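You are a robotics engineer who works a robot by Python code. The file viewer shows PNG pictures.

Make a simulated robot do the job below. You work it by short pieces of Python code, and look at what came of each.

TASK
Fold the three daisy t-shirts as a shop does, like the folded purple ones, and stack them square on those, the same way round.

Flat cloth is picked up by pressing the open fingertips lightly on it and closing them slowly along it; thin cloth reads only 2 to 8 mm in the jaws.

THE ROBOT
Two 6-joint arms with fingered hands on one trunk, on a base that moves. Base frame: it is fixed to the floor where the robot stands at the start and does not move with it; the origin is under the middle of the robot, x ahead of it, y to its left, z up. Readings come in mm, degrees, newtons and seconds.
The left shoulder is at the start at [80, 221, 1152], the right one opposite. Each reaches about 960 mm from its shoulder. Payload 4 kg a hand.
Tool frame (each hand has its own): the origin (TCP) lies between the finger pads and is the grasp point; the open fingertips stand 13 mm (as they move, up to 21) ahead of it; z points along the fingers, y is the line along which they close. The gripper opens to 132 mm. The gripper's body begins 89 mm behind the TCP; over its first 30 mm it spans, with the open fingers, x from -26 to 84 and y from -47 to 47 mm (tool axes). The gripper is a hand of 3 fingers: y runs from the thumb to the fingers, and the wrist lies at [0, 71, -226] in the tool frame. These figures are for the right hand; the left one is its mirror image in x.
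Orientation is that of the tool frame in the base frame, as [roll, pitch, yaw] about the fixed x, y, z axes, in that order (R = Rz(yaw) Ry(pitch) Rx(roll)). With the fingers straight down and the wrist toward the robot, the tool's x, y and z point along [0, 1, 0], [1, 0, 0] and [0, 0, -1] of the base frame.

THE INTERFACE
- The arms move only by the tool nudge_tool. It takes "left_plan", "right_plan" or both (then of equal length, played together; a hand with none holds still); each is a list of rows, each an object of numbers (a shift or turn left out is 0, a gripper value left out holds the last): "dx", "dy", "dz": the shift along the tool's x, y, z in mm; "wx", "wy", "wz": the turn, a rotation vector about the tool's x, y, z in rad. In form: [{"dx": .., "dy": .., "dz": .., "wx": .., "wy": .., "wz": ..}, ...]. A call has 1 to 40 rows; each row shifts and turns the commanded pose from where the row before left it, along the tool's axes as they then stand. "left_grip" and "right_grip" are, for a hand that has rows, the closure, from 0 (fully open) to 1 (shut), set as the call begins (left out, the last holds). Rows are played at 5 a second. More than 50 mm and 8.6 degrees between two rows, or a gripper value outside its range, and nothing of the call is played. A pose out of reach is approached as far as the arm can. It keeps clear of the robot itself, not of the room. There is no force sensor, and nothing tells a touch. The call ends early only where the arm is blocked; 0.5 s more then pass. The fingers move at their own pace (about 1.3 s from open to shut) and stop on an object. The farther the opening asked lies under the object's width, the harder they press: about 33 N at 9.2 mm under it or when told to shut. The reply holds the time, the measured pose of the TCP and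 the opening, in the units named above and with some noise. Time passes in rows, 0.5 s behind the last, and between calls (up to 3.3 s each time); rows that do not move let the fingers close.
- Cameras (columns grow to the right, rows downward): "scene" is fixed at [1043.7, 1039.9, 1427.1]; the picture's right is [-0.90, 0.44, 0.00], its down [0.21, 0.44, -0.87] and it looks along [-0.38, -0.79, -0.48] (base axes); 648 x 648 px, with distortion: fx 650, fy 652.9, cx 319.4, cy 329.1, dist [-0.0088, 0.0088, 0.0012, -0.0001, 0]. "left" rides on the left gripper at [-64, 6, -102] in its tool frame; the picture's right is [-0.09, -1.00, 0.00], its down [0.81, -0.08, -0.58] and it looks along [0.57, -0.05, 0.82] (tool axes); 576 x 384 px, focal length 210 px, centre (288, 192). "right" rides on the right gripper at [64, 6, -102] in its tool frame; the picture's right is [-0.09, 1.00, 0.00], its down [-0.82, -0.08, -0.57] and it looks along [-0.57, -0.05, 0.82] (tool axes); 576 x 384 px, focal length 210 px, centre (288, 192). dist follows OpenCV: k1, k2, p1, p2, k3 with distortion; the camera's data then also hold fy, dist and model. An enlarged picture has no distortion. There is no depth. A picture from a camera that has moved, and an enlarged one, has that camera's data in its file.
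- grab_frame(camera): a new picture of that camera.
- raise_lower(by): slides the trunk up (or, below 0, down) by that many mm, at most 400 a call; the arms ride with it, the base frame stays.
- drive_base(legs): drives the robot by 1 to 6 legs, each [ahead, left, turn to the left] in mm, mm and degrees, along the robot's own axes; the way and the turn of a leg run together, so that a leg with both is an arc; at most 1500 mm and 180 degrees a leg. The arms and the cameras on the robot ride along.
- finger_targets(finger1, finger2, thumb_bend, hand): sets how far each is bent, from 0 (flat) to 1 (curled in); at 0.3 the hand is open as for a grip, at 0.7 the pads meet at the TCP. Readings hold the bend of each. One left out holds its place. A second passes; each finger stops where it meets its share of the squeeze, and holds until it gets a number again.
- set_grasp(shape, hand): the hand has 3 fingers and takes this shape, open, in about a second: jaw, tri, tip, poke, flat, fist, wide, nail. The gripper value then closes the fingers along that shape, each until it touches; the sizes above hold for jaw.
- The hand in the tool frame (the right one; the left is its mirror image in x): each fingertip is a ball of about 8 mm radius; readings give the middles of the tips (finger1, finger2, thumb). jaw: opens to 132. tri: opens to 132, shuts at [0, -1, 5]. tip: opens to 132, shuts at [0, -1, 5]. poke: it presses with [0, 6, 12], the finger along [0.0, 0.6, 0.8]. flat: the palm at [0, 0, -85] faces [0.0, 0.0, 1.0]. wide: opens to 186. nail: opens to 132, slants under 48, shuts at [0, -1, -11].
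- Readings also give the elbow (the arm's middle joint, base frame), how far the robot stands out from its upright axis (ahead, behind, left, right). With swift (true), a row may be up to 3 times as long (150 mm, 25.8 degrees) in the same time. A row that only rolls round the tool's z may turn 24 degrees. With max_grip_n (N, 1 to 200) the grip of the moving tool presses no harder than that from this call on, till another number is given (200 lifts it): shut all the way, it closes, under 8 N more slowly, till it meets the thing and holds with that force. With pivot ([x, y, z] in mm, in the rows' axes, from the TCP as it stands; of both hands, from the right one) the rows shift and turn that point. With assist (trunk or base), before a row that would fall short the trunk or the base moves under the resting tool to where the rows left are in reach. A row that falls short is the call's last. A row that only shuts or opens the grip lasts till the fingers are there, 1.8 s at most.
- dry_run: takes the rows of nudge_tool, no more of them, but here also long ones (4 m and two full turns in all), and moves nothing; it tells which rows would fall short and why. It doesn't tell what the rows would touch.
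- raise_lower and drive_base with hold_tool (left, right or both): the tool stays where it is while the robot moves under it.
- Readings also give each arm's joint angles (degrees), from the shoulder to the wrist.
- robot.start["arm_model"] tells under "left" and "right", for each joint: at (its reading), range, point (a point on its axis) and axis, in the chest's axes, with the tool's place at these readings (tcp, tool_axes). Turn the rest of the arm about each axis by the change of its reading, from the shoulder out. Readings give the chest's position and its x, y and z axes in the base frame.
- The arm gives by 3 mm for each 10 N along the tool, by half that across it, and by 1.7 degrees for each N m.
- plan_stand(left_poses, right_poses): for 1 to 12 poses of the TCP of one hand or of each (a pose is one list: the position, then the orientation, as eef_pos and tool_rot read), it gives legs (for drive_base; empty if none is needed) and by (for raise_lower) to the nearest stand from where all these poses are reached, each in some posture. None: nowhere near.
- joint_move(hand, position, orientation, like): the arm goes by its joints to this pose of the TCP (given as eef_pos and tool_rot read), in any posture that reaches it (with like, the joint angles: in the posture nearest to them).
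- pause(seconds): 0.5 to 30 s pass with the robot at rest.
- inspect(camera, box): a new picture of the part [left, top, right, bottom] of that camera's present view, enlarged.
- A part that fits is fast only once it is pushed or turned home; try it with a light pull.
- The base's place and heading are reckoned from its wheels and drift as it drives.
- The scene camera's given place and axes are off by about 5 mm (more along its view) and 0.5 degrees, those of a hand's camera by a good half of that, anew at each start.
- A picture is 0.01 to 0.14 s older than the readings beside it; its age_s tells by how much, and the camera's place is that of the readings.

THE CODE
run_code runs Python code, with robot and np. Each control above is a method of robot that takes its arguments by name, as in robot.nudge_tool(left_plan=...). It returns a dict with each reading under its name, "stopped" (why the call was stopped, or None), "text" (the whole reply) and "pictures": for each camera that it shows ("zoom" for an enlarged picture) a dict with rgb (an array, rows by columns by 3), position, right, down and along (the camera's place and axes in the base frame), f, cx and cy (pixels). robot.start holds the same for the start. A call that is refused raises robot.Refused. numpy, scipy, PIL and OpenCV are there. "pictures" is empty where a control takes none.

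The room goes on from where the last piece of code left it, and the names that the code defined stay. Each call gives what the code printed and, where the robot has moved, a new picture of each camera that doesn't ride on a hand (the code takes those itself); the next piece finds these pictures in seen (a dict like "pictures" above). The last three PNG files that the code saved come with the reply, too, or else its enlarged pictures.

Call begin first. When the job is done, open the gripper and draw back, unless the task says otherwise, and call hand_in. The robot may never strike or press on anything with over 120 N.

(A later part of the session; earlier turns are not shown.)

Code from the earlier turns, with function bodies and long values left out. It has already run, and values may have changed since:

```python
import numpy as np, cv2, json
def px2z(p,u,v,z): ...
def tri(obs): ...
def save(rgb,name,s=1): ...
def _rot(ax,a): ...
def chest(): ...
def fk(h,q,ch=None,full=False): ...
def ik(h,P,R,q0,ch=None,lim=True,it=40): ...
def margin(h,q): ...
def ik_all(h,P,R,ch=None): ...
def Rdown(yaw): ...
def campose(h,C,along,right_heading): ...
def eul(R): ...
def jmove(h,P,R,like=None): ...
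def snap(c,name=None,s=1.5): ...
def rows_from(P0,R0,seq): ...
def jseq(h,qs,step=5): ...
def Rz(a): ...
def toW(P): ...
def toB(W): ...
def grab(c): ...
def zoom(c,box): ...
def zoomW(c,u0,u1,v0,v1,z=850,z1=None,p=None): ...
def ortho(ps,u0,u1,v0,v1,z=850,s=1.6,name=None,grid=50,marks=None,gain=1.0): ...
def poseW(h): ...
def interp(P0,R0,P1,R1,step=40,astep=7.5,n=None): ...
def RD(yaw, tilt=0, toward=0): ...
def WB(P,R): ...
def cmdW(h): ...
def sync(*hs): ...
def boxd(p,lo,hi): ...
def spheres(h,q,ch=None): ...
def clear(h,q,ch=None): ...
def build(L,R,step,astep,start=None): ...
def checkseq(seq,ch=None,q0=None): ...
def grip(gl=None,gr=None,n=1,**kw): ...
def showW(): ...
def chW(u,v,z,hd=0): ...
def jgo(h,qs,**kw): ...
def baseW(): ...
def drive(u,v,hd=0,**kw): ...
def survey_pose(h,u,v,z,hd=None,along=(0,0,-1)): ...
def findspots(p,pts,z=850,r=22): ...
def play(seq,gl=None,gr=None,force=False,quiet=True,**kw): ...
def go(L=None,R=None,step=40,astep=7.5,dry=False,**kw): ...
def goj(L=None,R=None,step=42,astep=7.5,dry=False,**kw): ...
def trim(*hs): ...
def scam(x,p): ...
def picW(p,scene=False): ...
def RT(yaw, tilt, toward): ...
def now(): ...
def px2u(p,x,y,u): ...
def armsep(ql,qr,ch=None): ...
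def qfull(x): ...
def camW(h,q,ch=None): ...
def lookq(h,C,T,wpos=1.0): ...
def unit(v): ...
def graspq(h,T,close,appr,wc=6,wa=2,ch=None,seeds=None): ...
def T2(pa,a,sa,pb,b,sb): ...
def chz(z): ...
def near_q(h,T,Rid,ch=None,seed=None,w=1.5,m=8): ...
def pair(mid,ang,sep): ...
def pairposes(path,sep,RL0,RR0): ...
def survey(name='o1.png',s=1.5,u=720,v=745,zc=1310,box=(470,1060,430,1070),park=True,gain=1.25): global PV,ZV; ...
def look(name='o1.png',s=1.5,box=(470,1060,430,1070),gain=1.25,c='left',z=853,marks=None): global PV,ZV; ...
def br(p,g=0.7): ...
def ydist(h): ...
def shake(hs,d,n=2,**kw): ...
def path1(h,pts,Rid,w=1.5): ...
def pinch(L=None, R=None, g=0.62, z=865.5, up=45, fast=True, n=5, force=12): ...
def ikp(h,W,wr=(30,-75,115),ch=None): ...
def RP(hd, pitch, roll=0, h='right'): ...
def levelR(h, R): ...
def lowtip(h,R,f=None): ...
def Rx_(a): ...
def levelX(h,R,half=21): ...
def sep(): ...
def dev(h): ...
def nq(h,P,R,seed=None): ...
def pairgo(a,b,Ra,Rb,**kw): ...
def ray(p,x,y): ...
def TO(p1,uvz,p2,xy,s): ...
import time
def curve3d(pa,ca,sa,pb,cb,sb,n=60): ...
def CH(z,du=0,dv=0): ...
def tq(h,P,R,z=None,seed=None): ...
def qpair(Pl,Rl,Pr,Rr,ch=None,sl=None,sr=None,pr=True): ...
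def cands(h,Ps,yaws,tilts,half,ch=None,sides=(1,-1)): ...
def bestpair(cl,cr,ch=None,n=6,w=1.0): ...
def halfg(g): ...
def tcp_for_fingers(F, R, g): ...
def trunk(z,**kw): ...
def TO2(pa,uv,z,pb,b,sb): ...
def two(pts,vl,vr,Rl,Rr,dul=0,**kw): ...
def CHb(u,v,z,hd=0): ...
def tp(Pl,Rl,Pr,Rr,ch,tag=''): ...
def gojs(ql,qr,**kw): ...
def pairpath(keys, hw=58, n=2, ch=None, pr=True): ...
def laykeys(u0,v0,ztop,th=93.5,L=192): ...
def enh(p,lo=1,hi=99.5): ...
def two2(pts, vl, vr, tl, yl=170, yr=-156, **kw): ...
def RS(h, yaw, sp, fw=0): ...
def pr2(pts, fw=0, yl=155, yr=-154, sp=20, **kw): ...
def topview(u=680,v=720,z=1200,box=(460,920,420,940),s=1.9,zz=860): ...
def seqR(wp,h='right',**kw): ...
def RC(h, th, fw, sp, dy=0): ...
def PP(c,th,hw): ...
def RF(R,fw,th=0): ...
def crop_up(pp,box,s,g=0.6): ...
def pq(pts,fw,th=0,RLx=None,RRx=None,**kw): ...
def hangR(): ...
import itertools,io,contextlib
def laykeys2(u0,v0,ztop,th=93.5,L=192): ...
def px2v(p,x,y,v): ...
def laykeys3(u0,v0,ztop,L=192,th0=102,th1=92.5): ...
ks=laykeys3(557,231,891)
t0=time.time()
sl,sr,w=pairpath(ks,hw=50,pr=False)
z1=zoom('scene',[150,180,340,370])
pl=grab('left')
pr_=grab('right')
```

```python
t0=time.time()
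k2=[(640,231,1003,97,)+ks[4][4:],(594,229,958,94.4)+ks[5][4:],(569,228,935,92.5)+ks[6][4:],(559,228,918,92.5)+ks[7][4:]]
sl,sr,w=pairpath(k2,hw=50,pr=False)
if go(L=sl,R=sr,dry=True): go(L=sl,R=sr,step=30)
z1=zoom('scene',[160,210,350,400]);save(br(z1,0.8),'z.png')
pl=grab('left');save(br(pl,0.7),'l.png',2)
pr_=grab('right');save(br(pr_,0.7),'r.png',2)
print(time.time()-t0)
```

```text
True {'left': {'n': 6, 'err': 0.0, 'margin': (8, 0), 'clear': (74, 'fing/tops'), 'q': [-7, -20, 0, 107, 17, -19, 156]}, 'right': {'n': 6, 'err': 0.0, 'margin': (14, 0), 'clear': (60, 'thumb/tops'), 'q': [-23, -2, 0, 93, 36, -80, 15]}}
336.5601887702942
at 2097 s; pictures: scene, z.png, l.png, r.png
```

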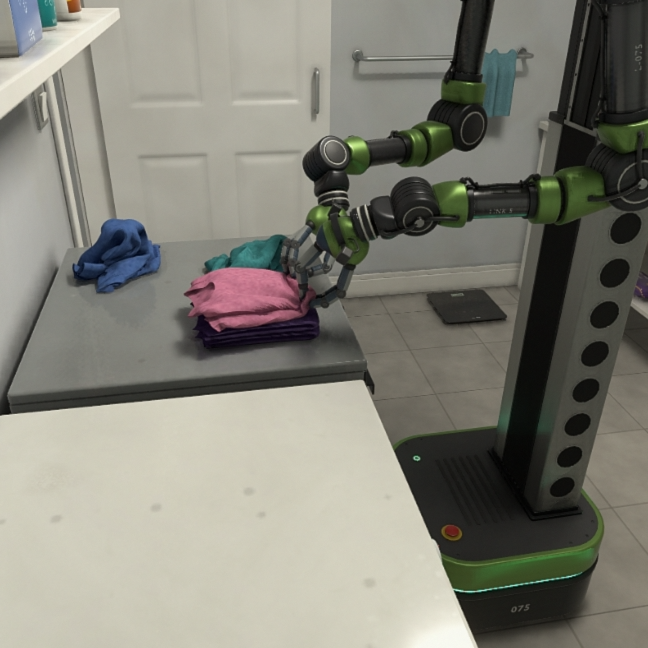

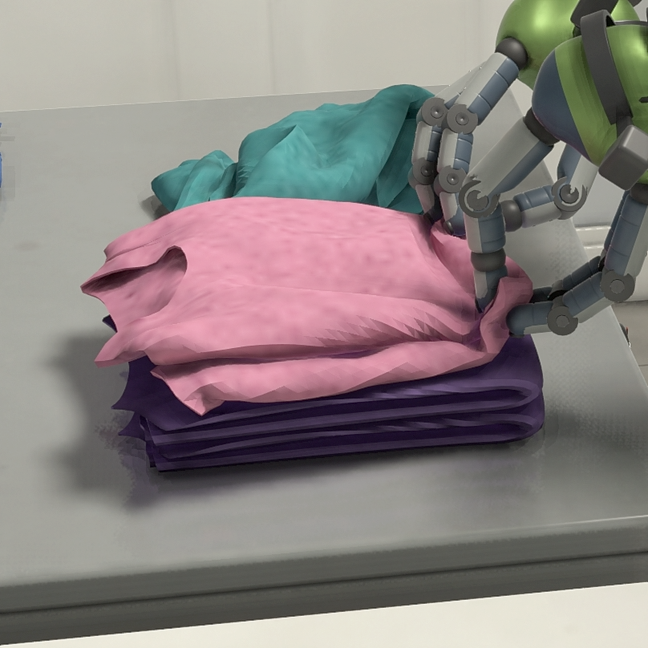

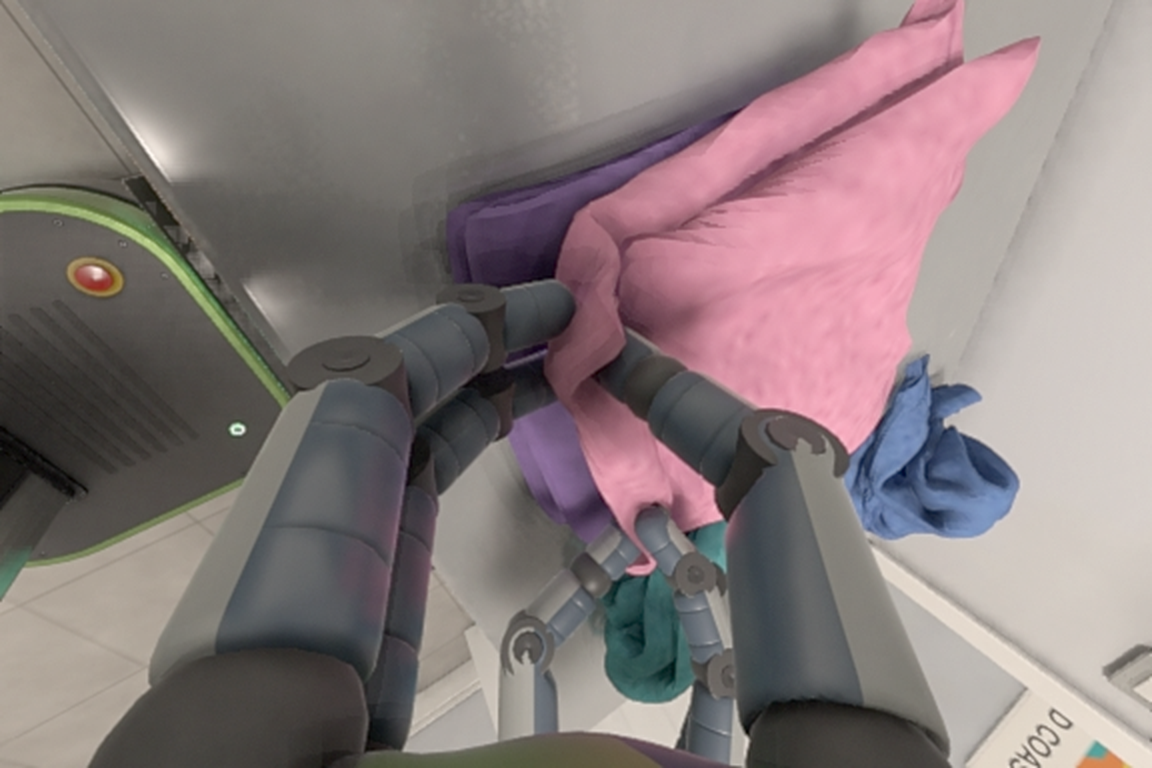

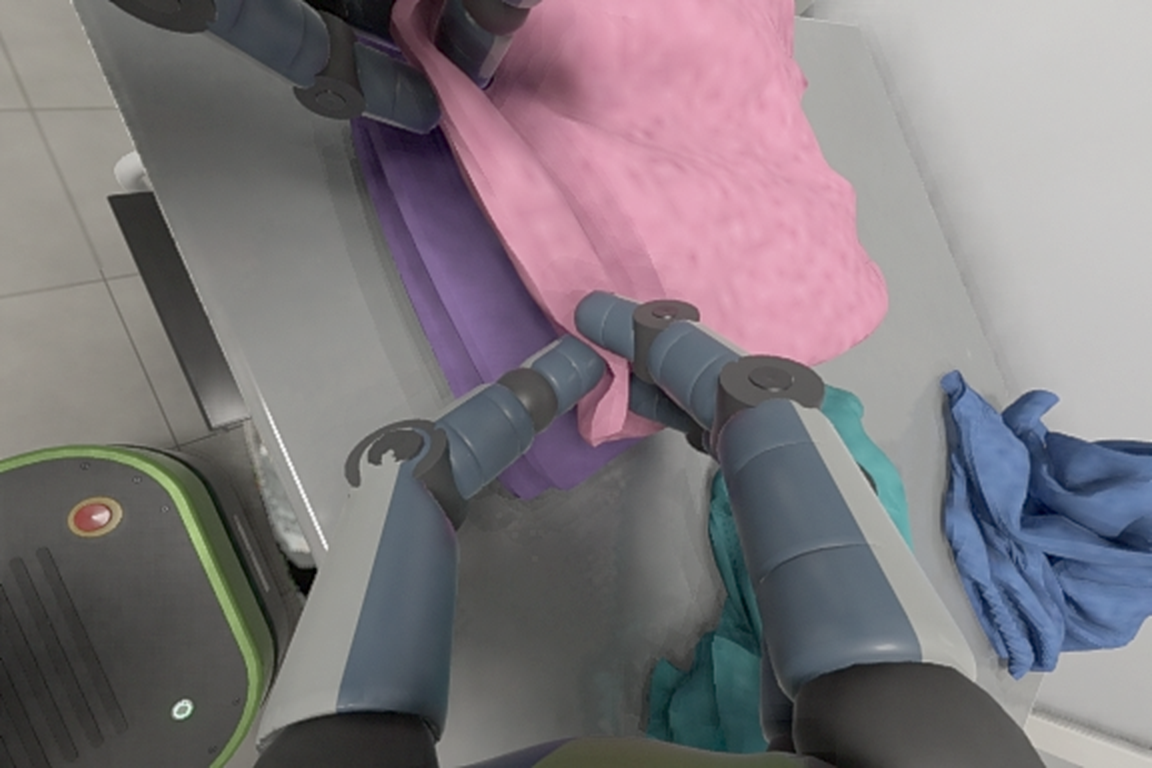

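```python
print('pink L tip/shoulder',tri([(z1,96,363),(pl,1040/2,39/2)]))
print('pink hem L corner',tri([(z1,203,413),(pl,915/2,1)]))
print('pink hem L b',tri([(z1,154,368),(pl,962/2,62/2)]))
print('purple fold L',tri([(z1,541,370),(pl,468/2,215/2)]))
for nm,xy in [('tipL',(96,363)),('tipR',(81,289)),('shR',(105,250)),('edgeR',(230,198)),('edgeR2',(400,215)),('neck',(185,255))]:
    print(nm,[np.round(px2z(z1,*xy,z)[:2]) for z in (905,915,925,935)])
for nm,xy in [('ptipL',(112,406)),('ptipR',(103,320))]: print(nm,np.round(px2z(z1,*xy,890)))
```

```text
pink L tip/shoulder (array([763.4, 320.5, 920.7]), [1.2, 1.2])
pink hem L corner (array([714.9, 340.7, 900.1]), [2.1, 2.1])
pink hem L b (array([735.5, 318.7, 912.4]), [0.6, 0.6])
purple fold L (array([544.9, 320.1, 895.6]), [1.5, 1.5])
tipL [array([764., 293.]), array([763., 312.]), array([763., 331.]), array([762., 351.])]
tipR [array([772., 207.]), array([771., 227.]), array([770., 248.]), array([769., 269.])]
shR [array([759., 159.]), array([758., 181.]), array([757., 203.]), array([757., 225.])]
edgeR [array([687., 100.]), array([688., 123.]), array([688., 146.]), array([689., 169.])]
edgeR2 [array([593., 141.]), array([595., 163.]), array([598., 185.]), array([600., 207.])]
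neck [array([716., 173.]), array([716., 195.]), array([716., 216.]), array([716., 238.])]
ptipL [758. 311. 890.]
ptipR [762. 215. 890.]
at 2097 s; pictures: none, as the robot has not moved
```

```python
t0=time.time()
Pl,Al=poseW('left')[0],sl[-1][1]; Pr,Ar=poseW('right')[0],sr[-1][1]
Pl=sl[-1][0];Pr=sr[-1][0]
grip(gl=0.72,gr=0.72,n=2)
L=[(Pl+np.array(d),Al) for d in ([-6,0,18],[-18,3,45],[-25,20,90])]
R=[(Pr+np.array(d),Ar) for d in ([-6,-2,18],[-18,-8,45],[-25,-25,90])]
if go(L=L,R=R,dry=True): go(L=L,R=R,step=50)
z1=zoom('scene',[160,210,350,400]);save(br(z1,0.8),'z.png')
print(time.time()-t0)
```

```text
True {'left': {'n': 4, 'err': 0.0, 'margin': (4, 2), 'clear': (92, 'fing/tops'), 'q': [-3, -24, 0, 125, 17, -34, 155]}, 'right': {'n': 4, 'err': 0.0, 'margin': (21, 3), 'clear': (78, 'thumb/tops'), 'q': [-21, -6, 0, 112, 36, -94, 22]}}
59.5415678024292
at 2099 s; pictures: scene, z.png
```

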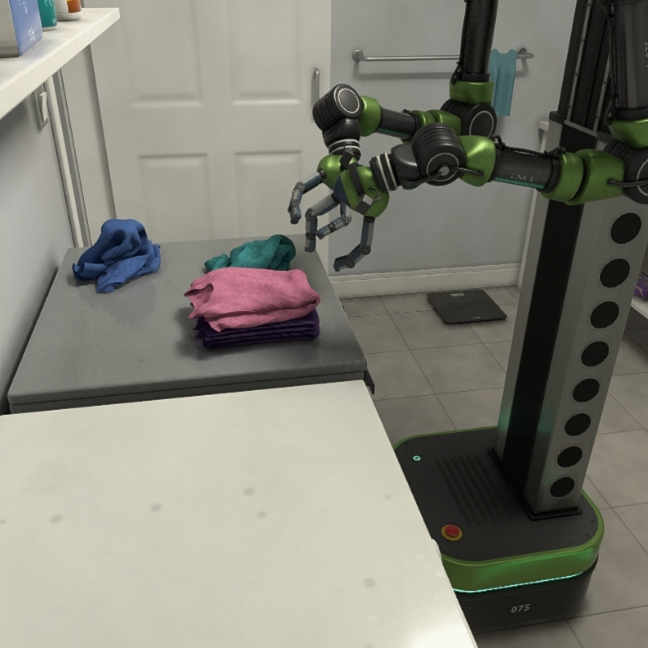

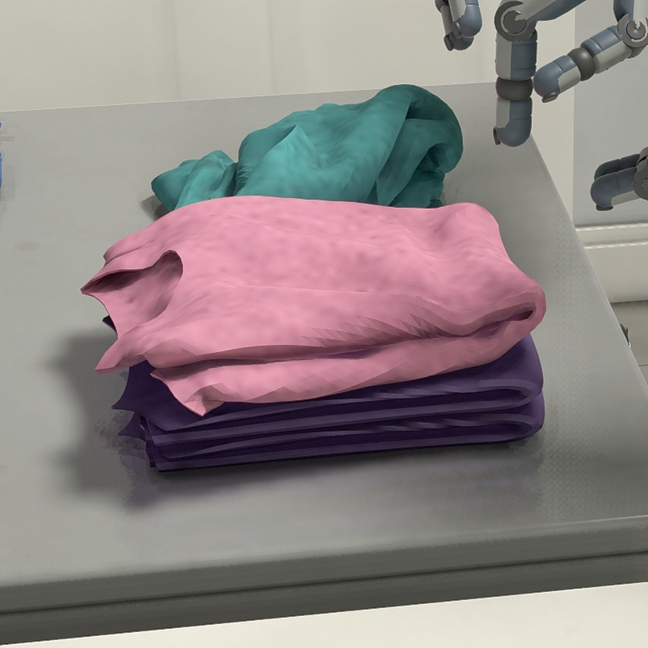

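```python
t0=time.time()
def stackview(z=925,s=2.6,box=(480,840,90,400),P=(660,215,1190)):
    ql=near_q('left',list(P),RD(100,35,0)); qr=near_q('right',[560,ST_base()[1]-330,1120],RD(-120,15,20))
    gojs(ql[0],qr[0],gl=0.0,gr=0.72)
    look('o1.png',s,box,z=z)
def ST_base():
    with contextlib.redirect_stdout(io.StringIO()) as f: showW()
    s=f.getvalue().split('base [')[1].split(']')[0]; return np.array([float(x) for x in s.split()])
print(ST_base())
stackview()
look('o2.png',1.8,(480,1040,-200,200),z=870)
print(time.time()-t0)
```

```text
[ 61.  116.4]
sep (67, 'hand/cam')
20.112666130065918
at 2103 s; pictures: scene, o1.png, o2.png
```

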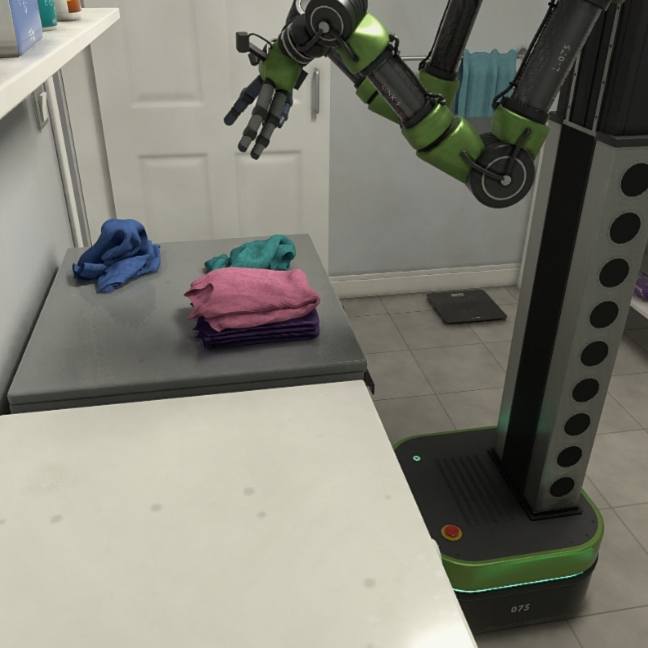

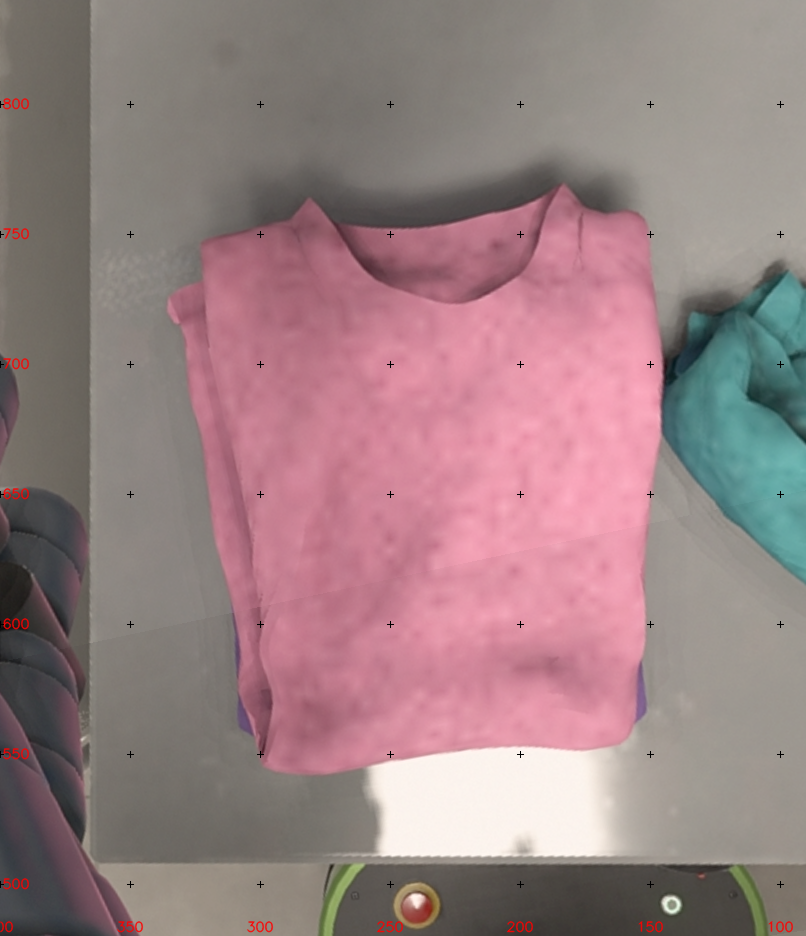

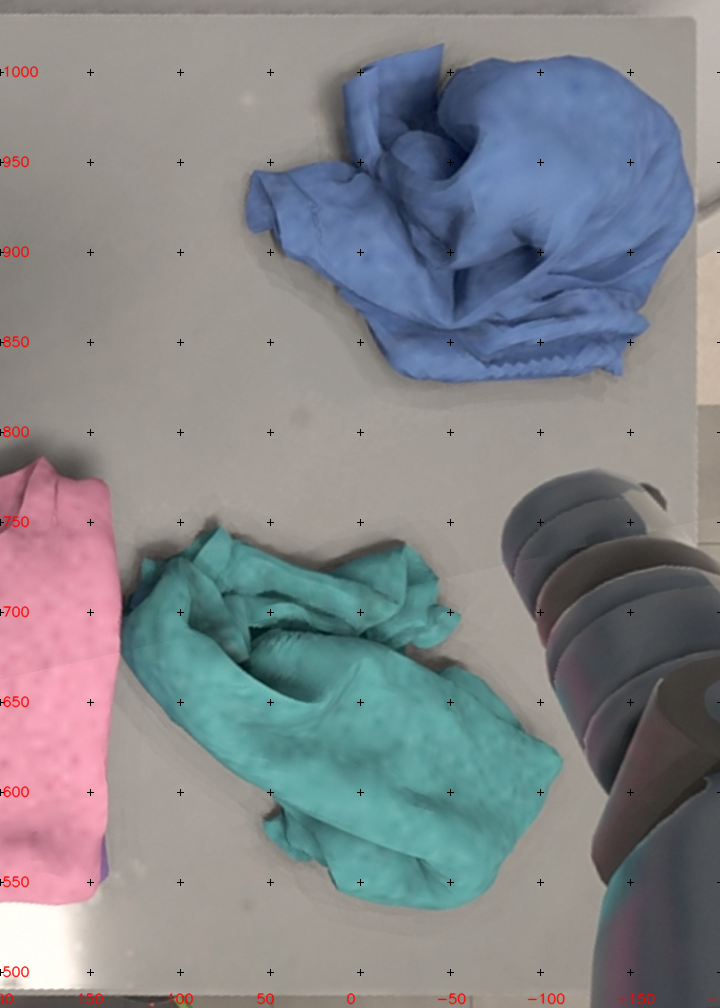

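```python
t0=time.time()
ql=near_q('left',[680,60,1050],RD(100,30,0)); qr=near_q('right',[520,-300,1120],RD(-120,15,20))
gojs(ql[0],qr[0])
zl=zoomW('left',560,770,-80,150,z=880);save(enh(zl),'z2.png',2)
look('o1.png',3,(510,780,-130,160),z=880)
print(time.time()-t0)
```

```text
sep (261, 'hand/thumb')
11.643264055252075
at 2105 s; pictures: scene, z2.png, o1.png
```

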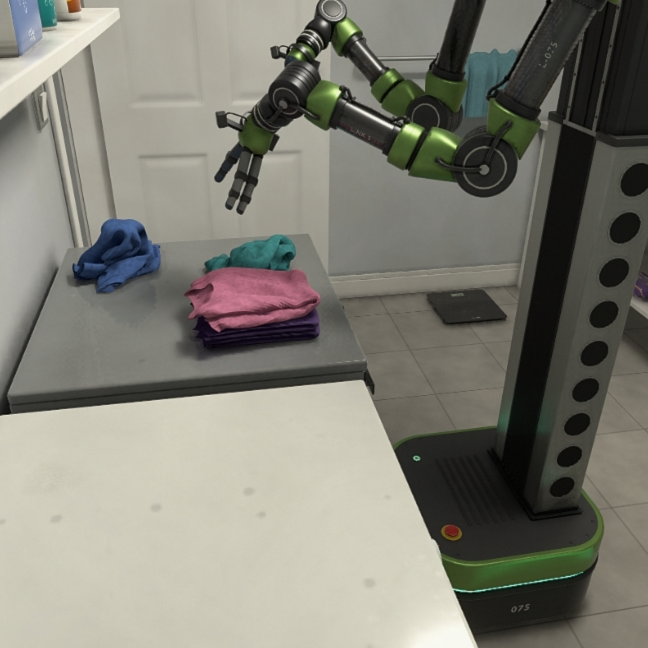

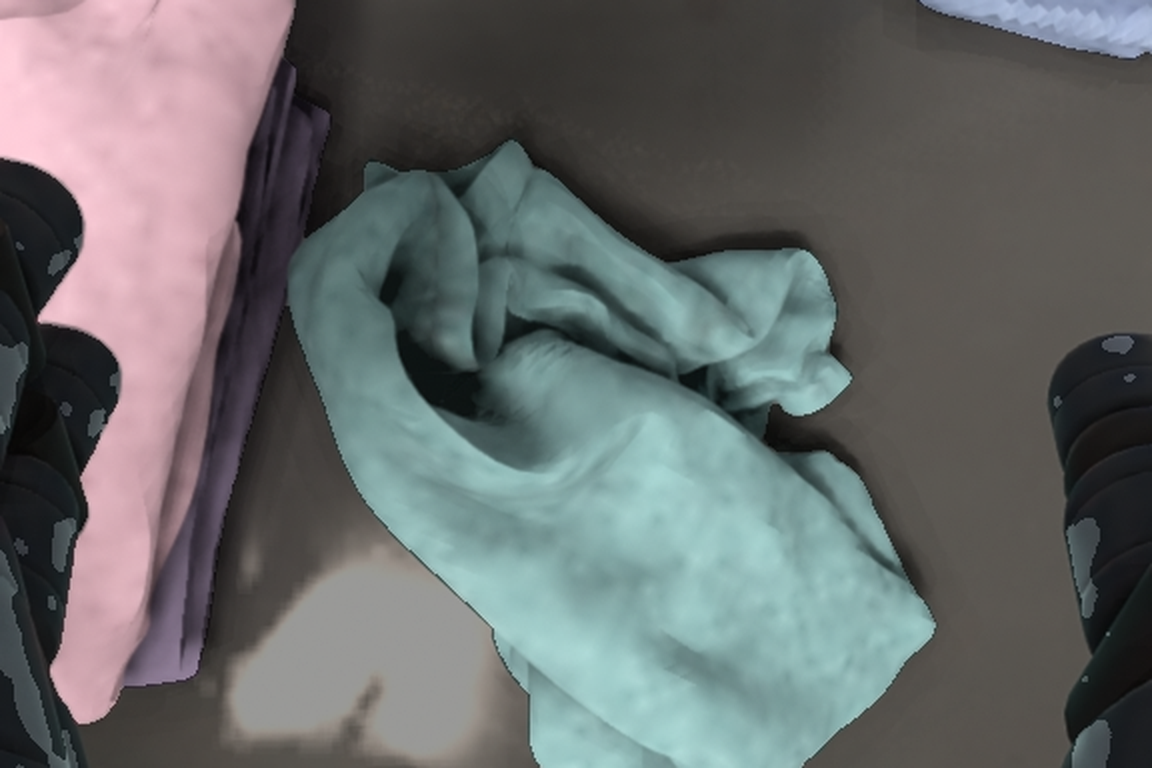

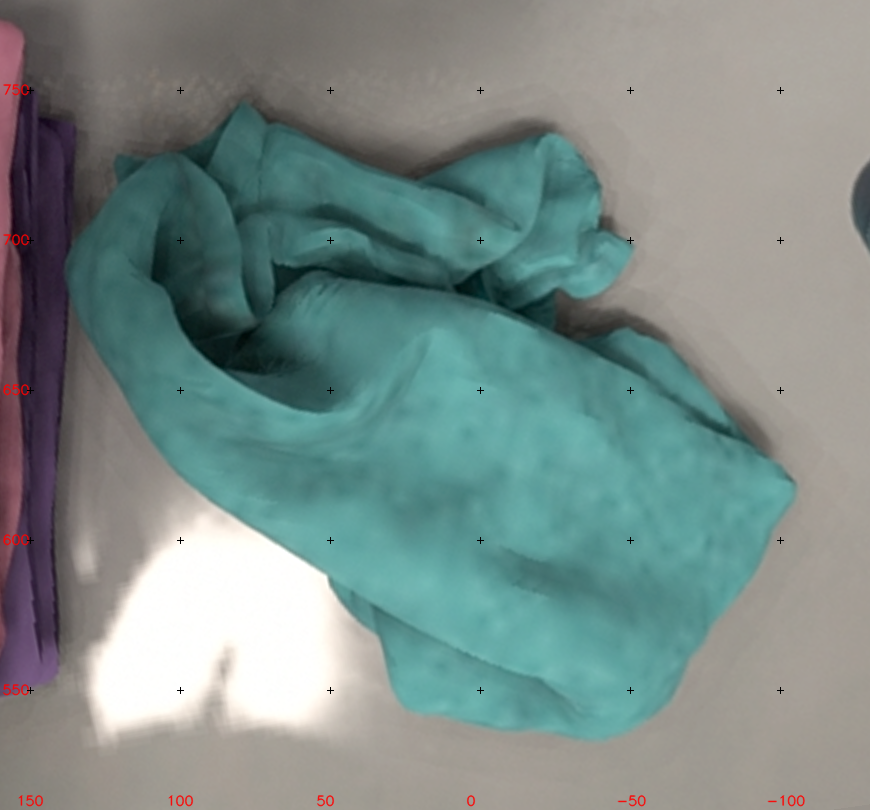

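```python
t0=time.time()
ql=near_q('left',[520,480,1150],RD(140,20,0)); qr=near_q('right',[715,30,1000],RD(-25,8,0))
print(qr[2:],np.round(qr[0]),clear('right',qr[0]))
qr0=near_q('right',[560,-200,1100],RD(-90,15,0))
gojs(ql[0],qr0[0],gl=0.7,gr=0.3)
gojs(ql[0],qr[0])
zr=zoomW('right',660,780,-40,130,z=875);save(enh(zr),'z.png',2)
print(time.time()-t0)
```

```text
(np.float64(0.0030161886874522444), np.float64(21.4303145993826)) [ -10.   25.    0.   80.   25. -107.   48.] (118, 'wrist/shelf')
sep (261, 'hand/thumb')
sep (321, 'elbow/elbow')
16.413743019104004
at 2111 s; pictures: scene, z.png
```

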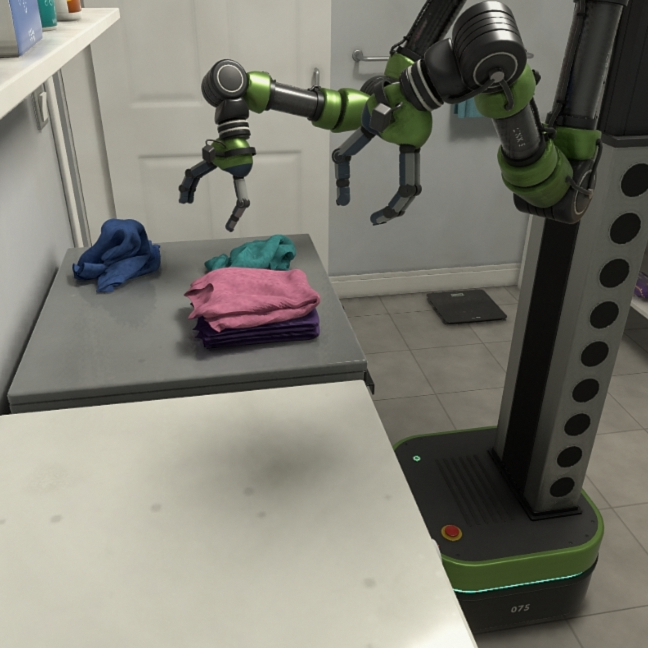

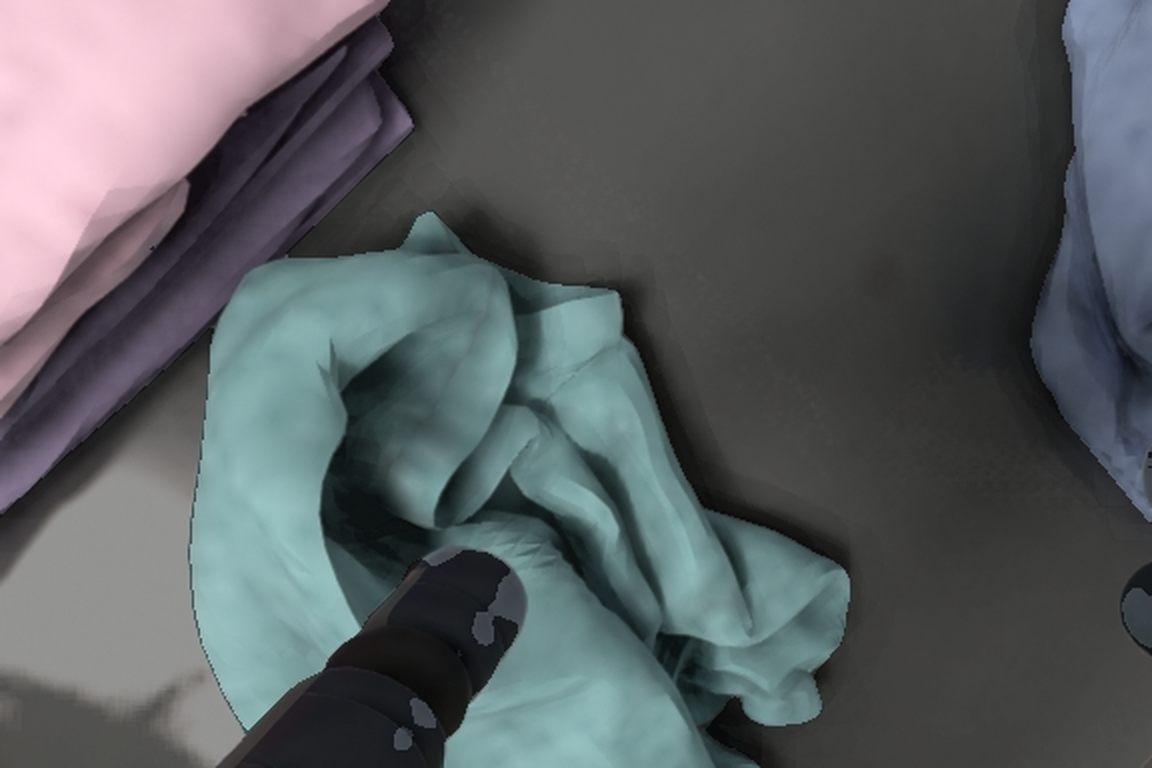

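```python
print('tip',tri([(zr,617/2,292/2),(zl,512/2,143/2)]))
print('band end',tri([(zr,623/2,337/2),(zl,532/2,166/2)]))
print('ridge end',tri([(zr,748/2,632/2),(zl,752/2,335/2)]))
print('knob',tri([(zr,535/2,432/2),(zl,512/2,268/2)]))
print('tip2',tri([(zr,430/2,212/2),(zl,370/2,164/2)]))
for z in (860,870,880): print(np.round(px2z(zr,640/2,440/2,z)))
for zc in (1500,1560):
  for y in (-25,-45,-60):
    q,A,e,a=near_q('right',[725,45,866],RD(y),CH(zc)); print(zc,y,np.round(q),round(e),round(a),clear('right',q,CH(zc)))
```

```text
tip (array([740.9,  77.3, 899.5]), [1.8, 1.8])
band end (array([732.3,  70.7, 918.2]), [1.7, 1.7])
ridge end (array([701.8,  -5.2, 903.9]), [0.1, 0.1])
knob (array([704.1,  70. , 908.9]), [1.3, 1.3])
tip2 (array([725.9, 117.7, 885.3]), [2.1, 2.1])
[721.  43. 860.]
[721.  45. 870.]
[721.  46. 880.]
1500 -25 [-11.  48.   0.  18.  22. -85.  31.] 0 14 (43, 'thumb/tops')
1500 -45 [ -9.  47.   0.  18.  31. -81.  45.] 0 11 (47, 'thumb/tops')
1500 -60 [ -9.  47.   0.  18.  37. -77.  56.] 0 7 (51, 'thumb/tops')
1560 -25 [-12.  41.   0.  18.  23. -67.  26.] 0 26 (31, 'thumb/tops')
1560 -45 [-11.  41.   0.  18.  33. -63.  39.] 0 23 (38, 'thumb/tops')
1560 -60 [-10.  41.   0.  18.  39. -60.  49.] 0 19 (43, 'thumb/tops')
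at 2111 s; pictures: none, as the robot has not moved
```

```python
z3=zoom('scene',[195,225,305,285]);save(enh(z3),'z.png')
def proj(p,P):
    # W point -> pixel by search on ray function
    from scipy.optimize import least_squares
    r=least_squares(lambda x:px2z(p,x[0],x[1],P[2])[:2]-np.array(P[:2]),[300,300],diff_step=0.01);return np.round(r.x)
for P in [(741,77,899),(732,71,918),(702,-5,904),(704,70,909),(721,45,870),(721,48,905)]: print(P,proj(z3,P))
for zc in (1420,1380):
  for y,t in ((-25,0),(-25,10),(-45,8)):
    q,A,e,a=near_q('right',[721,48,900],RD(y,t,20),CH(zc)); print(zc,y,t,np.round(q),round(e),round(a),clear('right',q,CH(zc)))
```

```text
(741, 77, 899) [ 28. 399.]
(732, 71, 918) [ 50. 339.]
(702, -5, 904) [133. 288.]
(704, 70, 909) [135. 357.]
(721, 45, 870) [ 91. 435.]
(721, 48, 905) [ 84. 346.]
1420 -25 0 [ -11.   32.    0.   66.   28. -107.   53.] 0 22 (76, 'thumb/tops')
1420 -25 10 [ -10.   29.    0.   70.   27. -107.   45.] 0 14 (72, 'thumb/tops')
1420 -45 8 [  -9.   37.    0.   57.   35. -107.   60.] 0 2 (84, 'thumb/tops')
1380 -25 0 [ -10.   27.    0.   79.   31. -107.   56.] 0 30 (71, 'thumb/tops')
1380 -25 10 [ -10.   25.    0.   82.   29. -107.   49.] 0 21 (67, 'thumb/tops')
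1380 -45 8 [  -8.   31.    0.   73.   37. -107.   67.] 0 11 (81, 'thumb/tops')
at 2111 s; pictures: z.png
```

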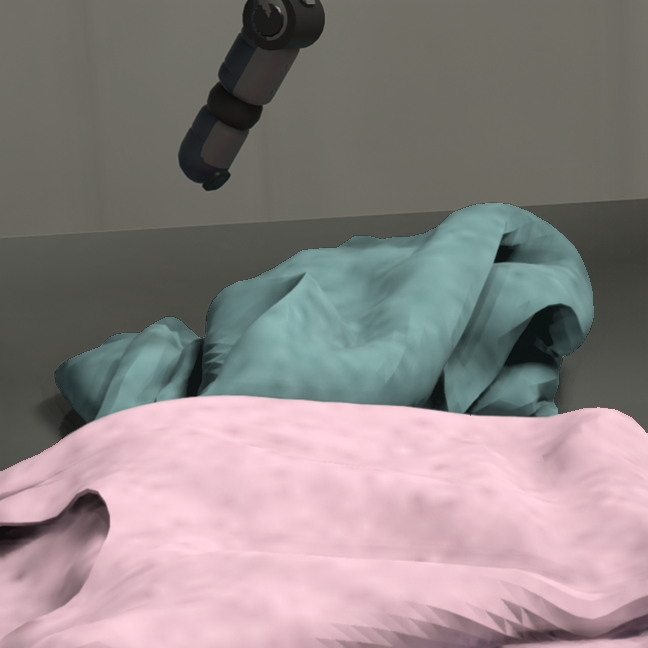

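```python
t0=time.time()
trunk(1460)
q,A,e,a=near_q('right',[722,46,868],RD(-38,8,20));print(np.round(q),e,a,clear('right',q))
q2,A2,e,a=near_q('right',[722,46,925],RD(-38,8,20))
go(R=([722,46,925],A2),gr=0.72)
go(R=([722,46,868],A),step=20)
grip(gr=1.0,n=4,max_grip_n=20)
print(ydist('right'))
seqR([([715,35,930],RD(-45,12,20)),([690,10,1060],RD(-70,20,30))])
print(ydist('right'))
z1=zoom('scene',[150,120,350,320]);save(br(z1,0.8),'z.png')
print(time.time()-t0)
```

```text
[ -9.  46.   0.  29.  29. -95.  43.] 5.781803637665891e-05 0.7983737892120197 (52, 'thumb/tops')
[10.7 10.3]
True {'right': {'n': 6, 'err': 0.0, 'margin': (6, 3), 'clear': (82, 'thumb/tops'), 'q': [-1, 23, 0, 96, 50, -107, 86]}}
[9.9 9.3]
95.20009255409241
at 2120 s; pictures: scene, z.png
```

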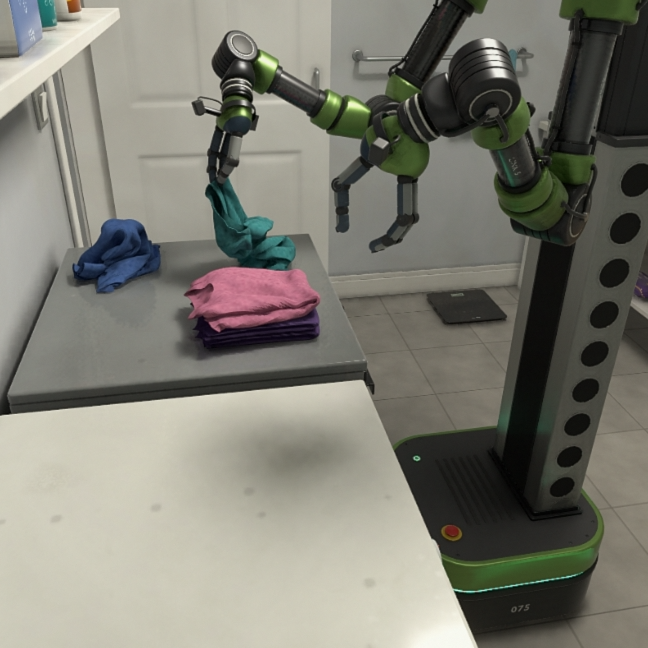

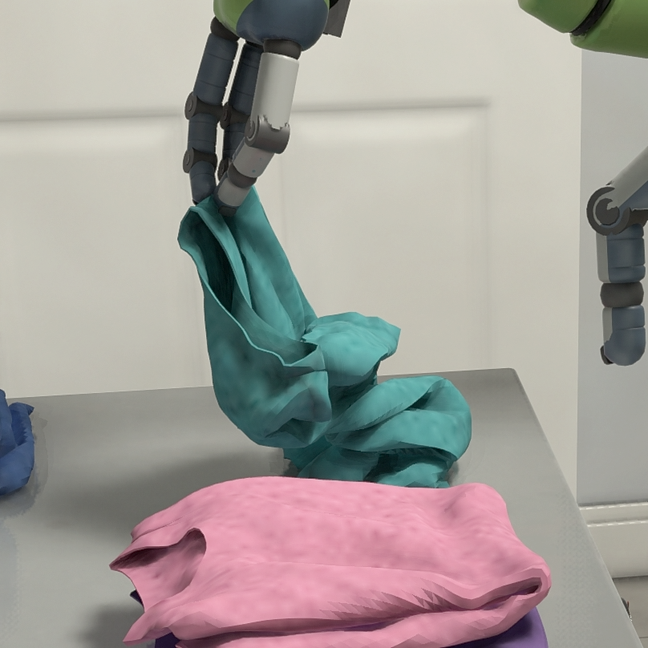

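```python
t0=time.time()
trunk(1560)
ok=seqR([([650,0,1250],RD(-95,35,35)),([620,10,1350],RD(-120,50,45)),([590,30,1440],RD(-135,62,50))])
print(ok,ydist('right'));showW()
print(time.time()-t0)
```

```text
True {'right': {'n': 12, 'err': 0.0, 'margin': (8, 11), 'clear': (98, 'cam/shelf'), 'q': [10, 12, 0, 139, 71, -65, 157]}}
True [9.9 9.3]
left [ 519.8  481.1 1211.8] cmd [ 519.7  480.4 1210. ] yaw 138 z [ 35.   0. -94.] gap 39.3 q [  37.    1.  135.   51. -100.  124.]
right [ 589.1   31.6 1441.5] cmd [ 590.   30. 1440.] yaw -136 z [ 50.  73. -46.] gap 0.0 q [ 10.  12. 140.  70. -66. 157.]
t 2125.3 base [ 61.  116.4] 0.0 chest z 1558.2
70.53539657592773
at 2126 s; pictures: scene
```

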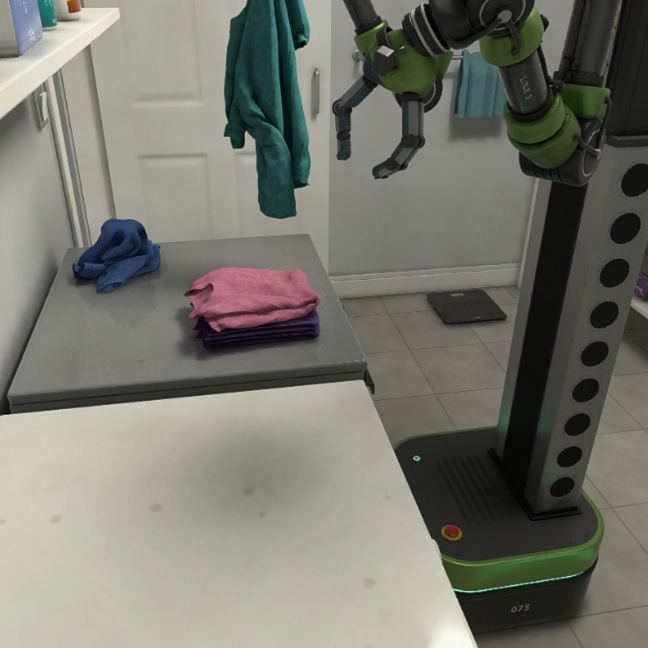

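```python
t0=time.time()
drive(43,563)
wp=[([620,640,1420],RD(-135,58,58)),([660,780,1370],RD(-138,50,63)),([670,850,1335],RD(-140,48,65))]
Rp=[(P,near_q('right',P,Rr_)[1]) for P,Rr_ in wp]
ql=near_q('left',[480,1060,1200],RD(140,20,0))
L=[([480,1060,1200],ql[1])]*3
if go(L=L,R=Rp,dry=True): go(L=L,R=Rp)
print(ydist('right'))
z1=zoom('scene',[130,90,470,648]);save(enh(z1),'z.png',1.5)
print(time.time()-t0)
```

```text
base [ 47.7 571.7  -0.1]
True {'left': {'n': 11, 'err': 0.0, 'margin': (8, 4), 'clear': (301, 'thumb/shelf'), 'q': [54, 10, 0, 121, 60, -107, 113]}, 'right': {'n': 11, 'err': 0.0, 'margin': (8, 4), 'clear': (110, 'cam/shelf'), 'q': [-34, 33, 0, 91, 38, -40, 164]}}
[9.9 9.4]
75.64915561676025
at 2136 s; pictures: scene, z.png
```

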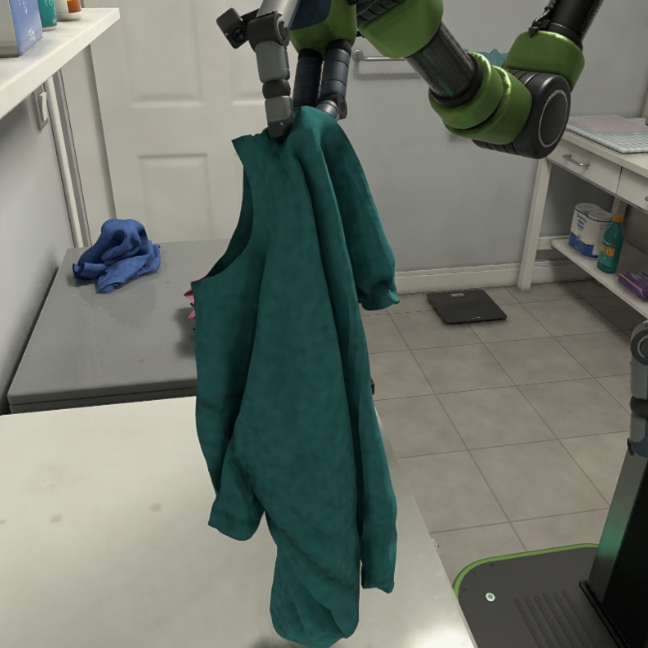

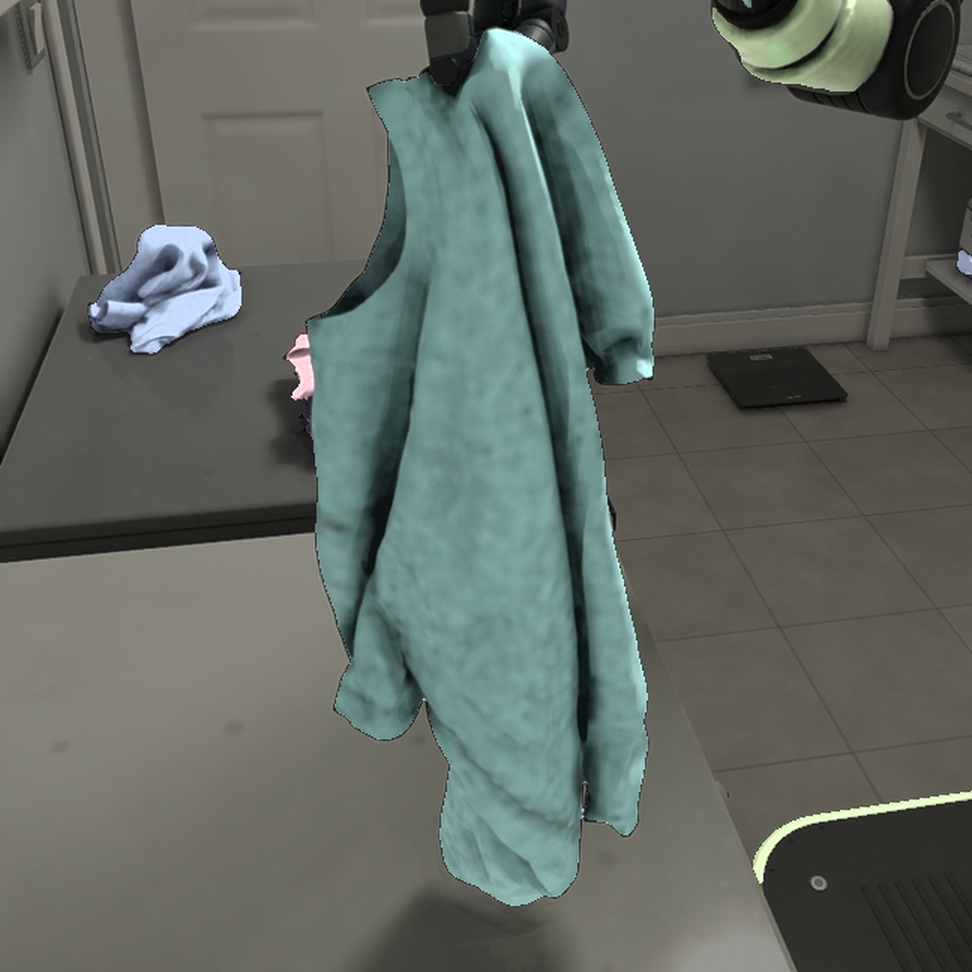

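```python
t0=time.time()
ok=seqR([([690,865,1275],RD(-140,42,65)),([700,765,1170],RD(-140,30,70)),([705,645,1060],RD(-140,25,70)),([705,548,985],RD(-140,22,70))])
print(ok)
trunk(1480,hold_tool='right')
ok=seqR([([705,490,930],RD(-140,22,70))])
print(ydist('right'))
z1=zoom('scene',[160,380,410,630]);save(enh(z1),'z.png',1.5)
ql=near_q('left',[640,900,1040],RD(150,20,0))
go(L=([640,900,1040],ql[1]),gl=0.3)
zl=zoomW('left',560,780,700,920,z=865);save(enh(zl),'z2.png',2)
print(time.time()-t0)
```

```text
True {'right': {'n': 15, 'err': 0.0, 'margin': (7, 2), 'clear': (87, 'cam/shelf'), 'q': [-9, 20, 0, 68, 49, -47, 132]}}
True
True {'right': {'n': 3, 'err': 0.0, 'margin': (32, 0), 'clear': (96, 'fing/tops'), 'q': [-2, 19, 0, 74, 50, -55, 131]}}
[9.9 9.4]
Traceback (most recent call last):
  File "code461", line 10, in <module>
    zl=zoomW('left',560,780,700,920,z=865);save(enh(zl),'z2.png',2)
  File "code11", line 20, in zoomW
    px=proj(p,[[u,v,zz] for u in(u0,u1) for v in(v0,v1) for zz in(z,z1 or z)])
  File "code457", line 5, in proj
    r=least_squares(lambda x:px2z(p,x[0],x[1],P[2])[:2]-np.array(P[:2]),[300,300],diff_step=0.01);return np.round(r.x)
  File "code457", line 5, in <lambda>
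    r=least_squares(lambda x:px2z(p,x[0],x[1],P[2])[:2]-np.array(P[:2]),[300,300],diff_step=0.01);return np.round(r.x)
                             ~~~~~~~~~~~~~~~~~~~~~~~~~~^~~~~~~~~~~~~~~~
ValueError: operands could not be broadcast together with shapes (2,) (2,3)
at 2149 s; pictures: scene, z.png
```

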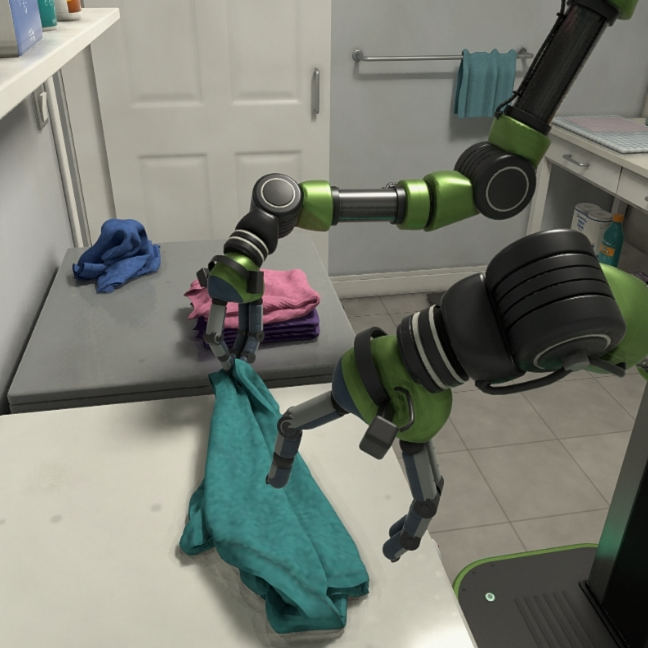

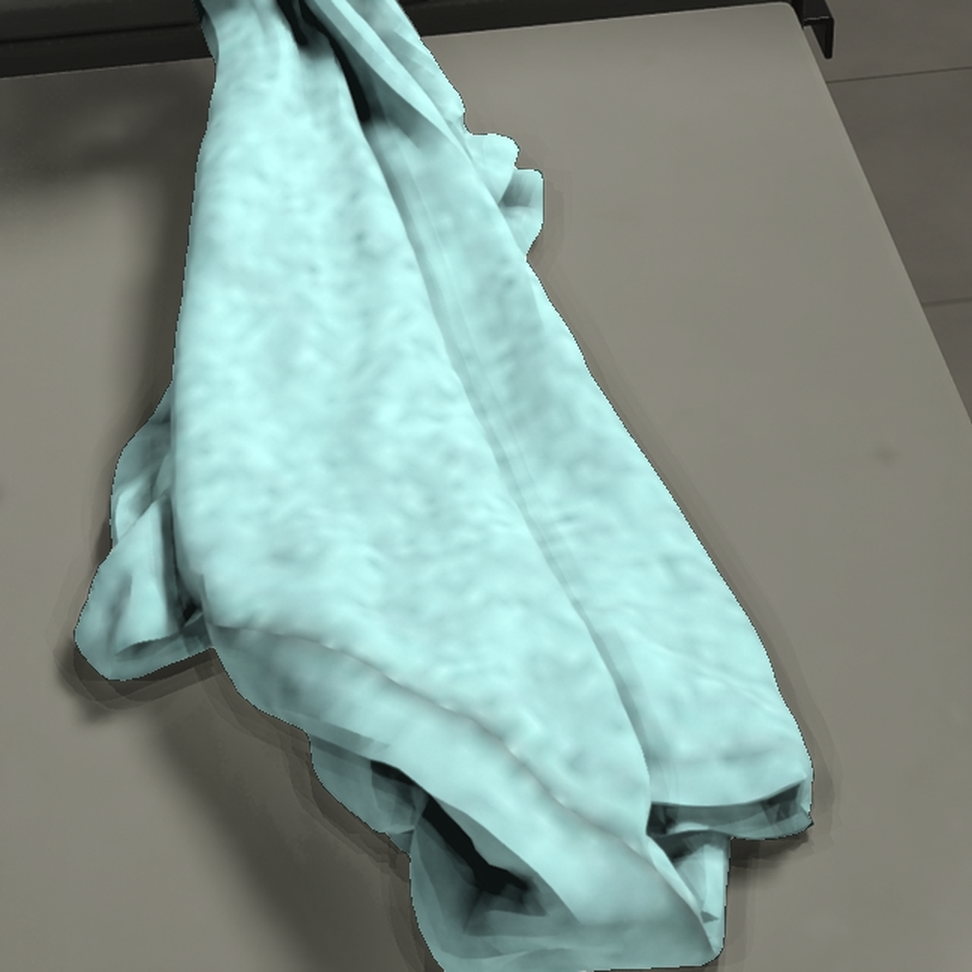

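```python
import linecache
src=''.join(linecache.getlines('code2')); exec(src[src.index('def proj('):src.index('def tri(')])
print(proj(z1,[[700,700,860]]), px2z(z1,*proj(z1,[[700,700,860]])[0],860))
zl=zoomW('left',560,780,700,920,z=865);save(enh(zl),'z2.png',2)
z2=zoom('scene',[300,530,400,630]);save(enh(z2),'z.png')
```

```text
[[225.  314.2]] [700. 700. 860.]
at 2149 s; pictures: z2.png, z.png
```

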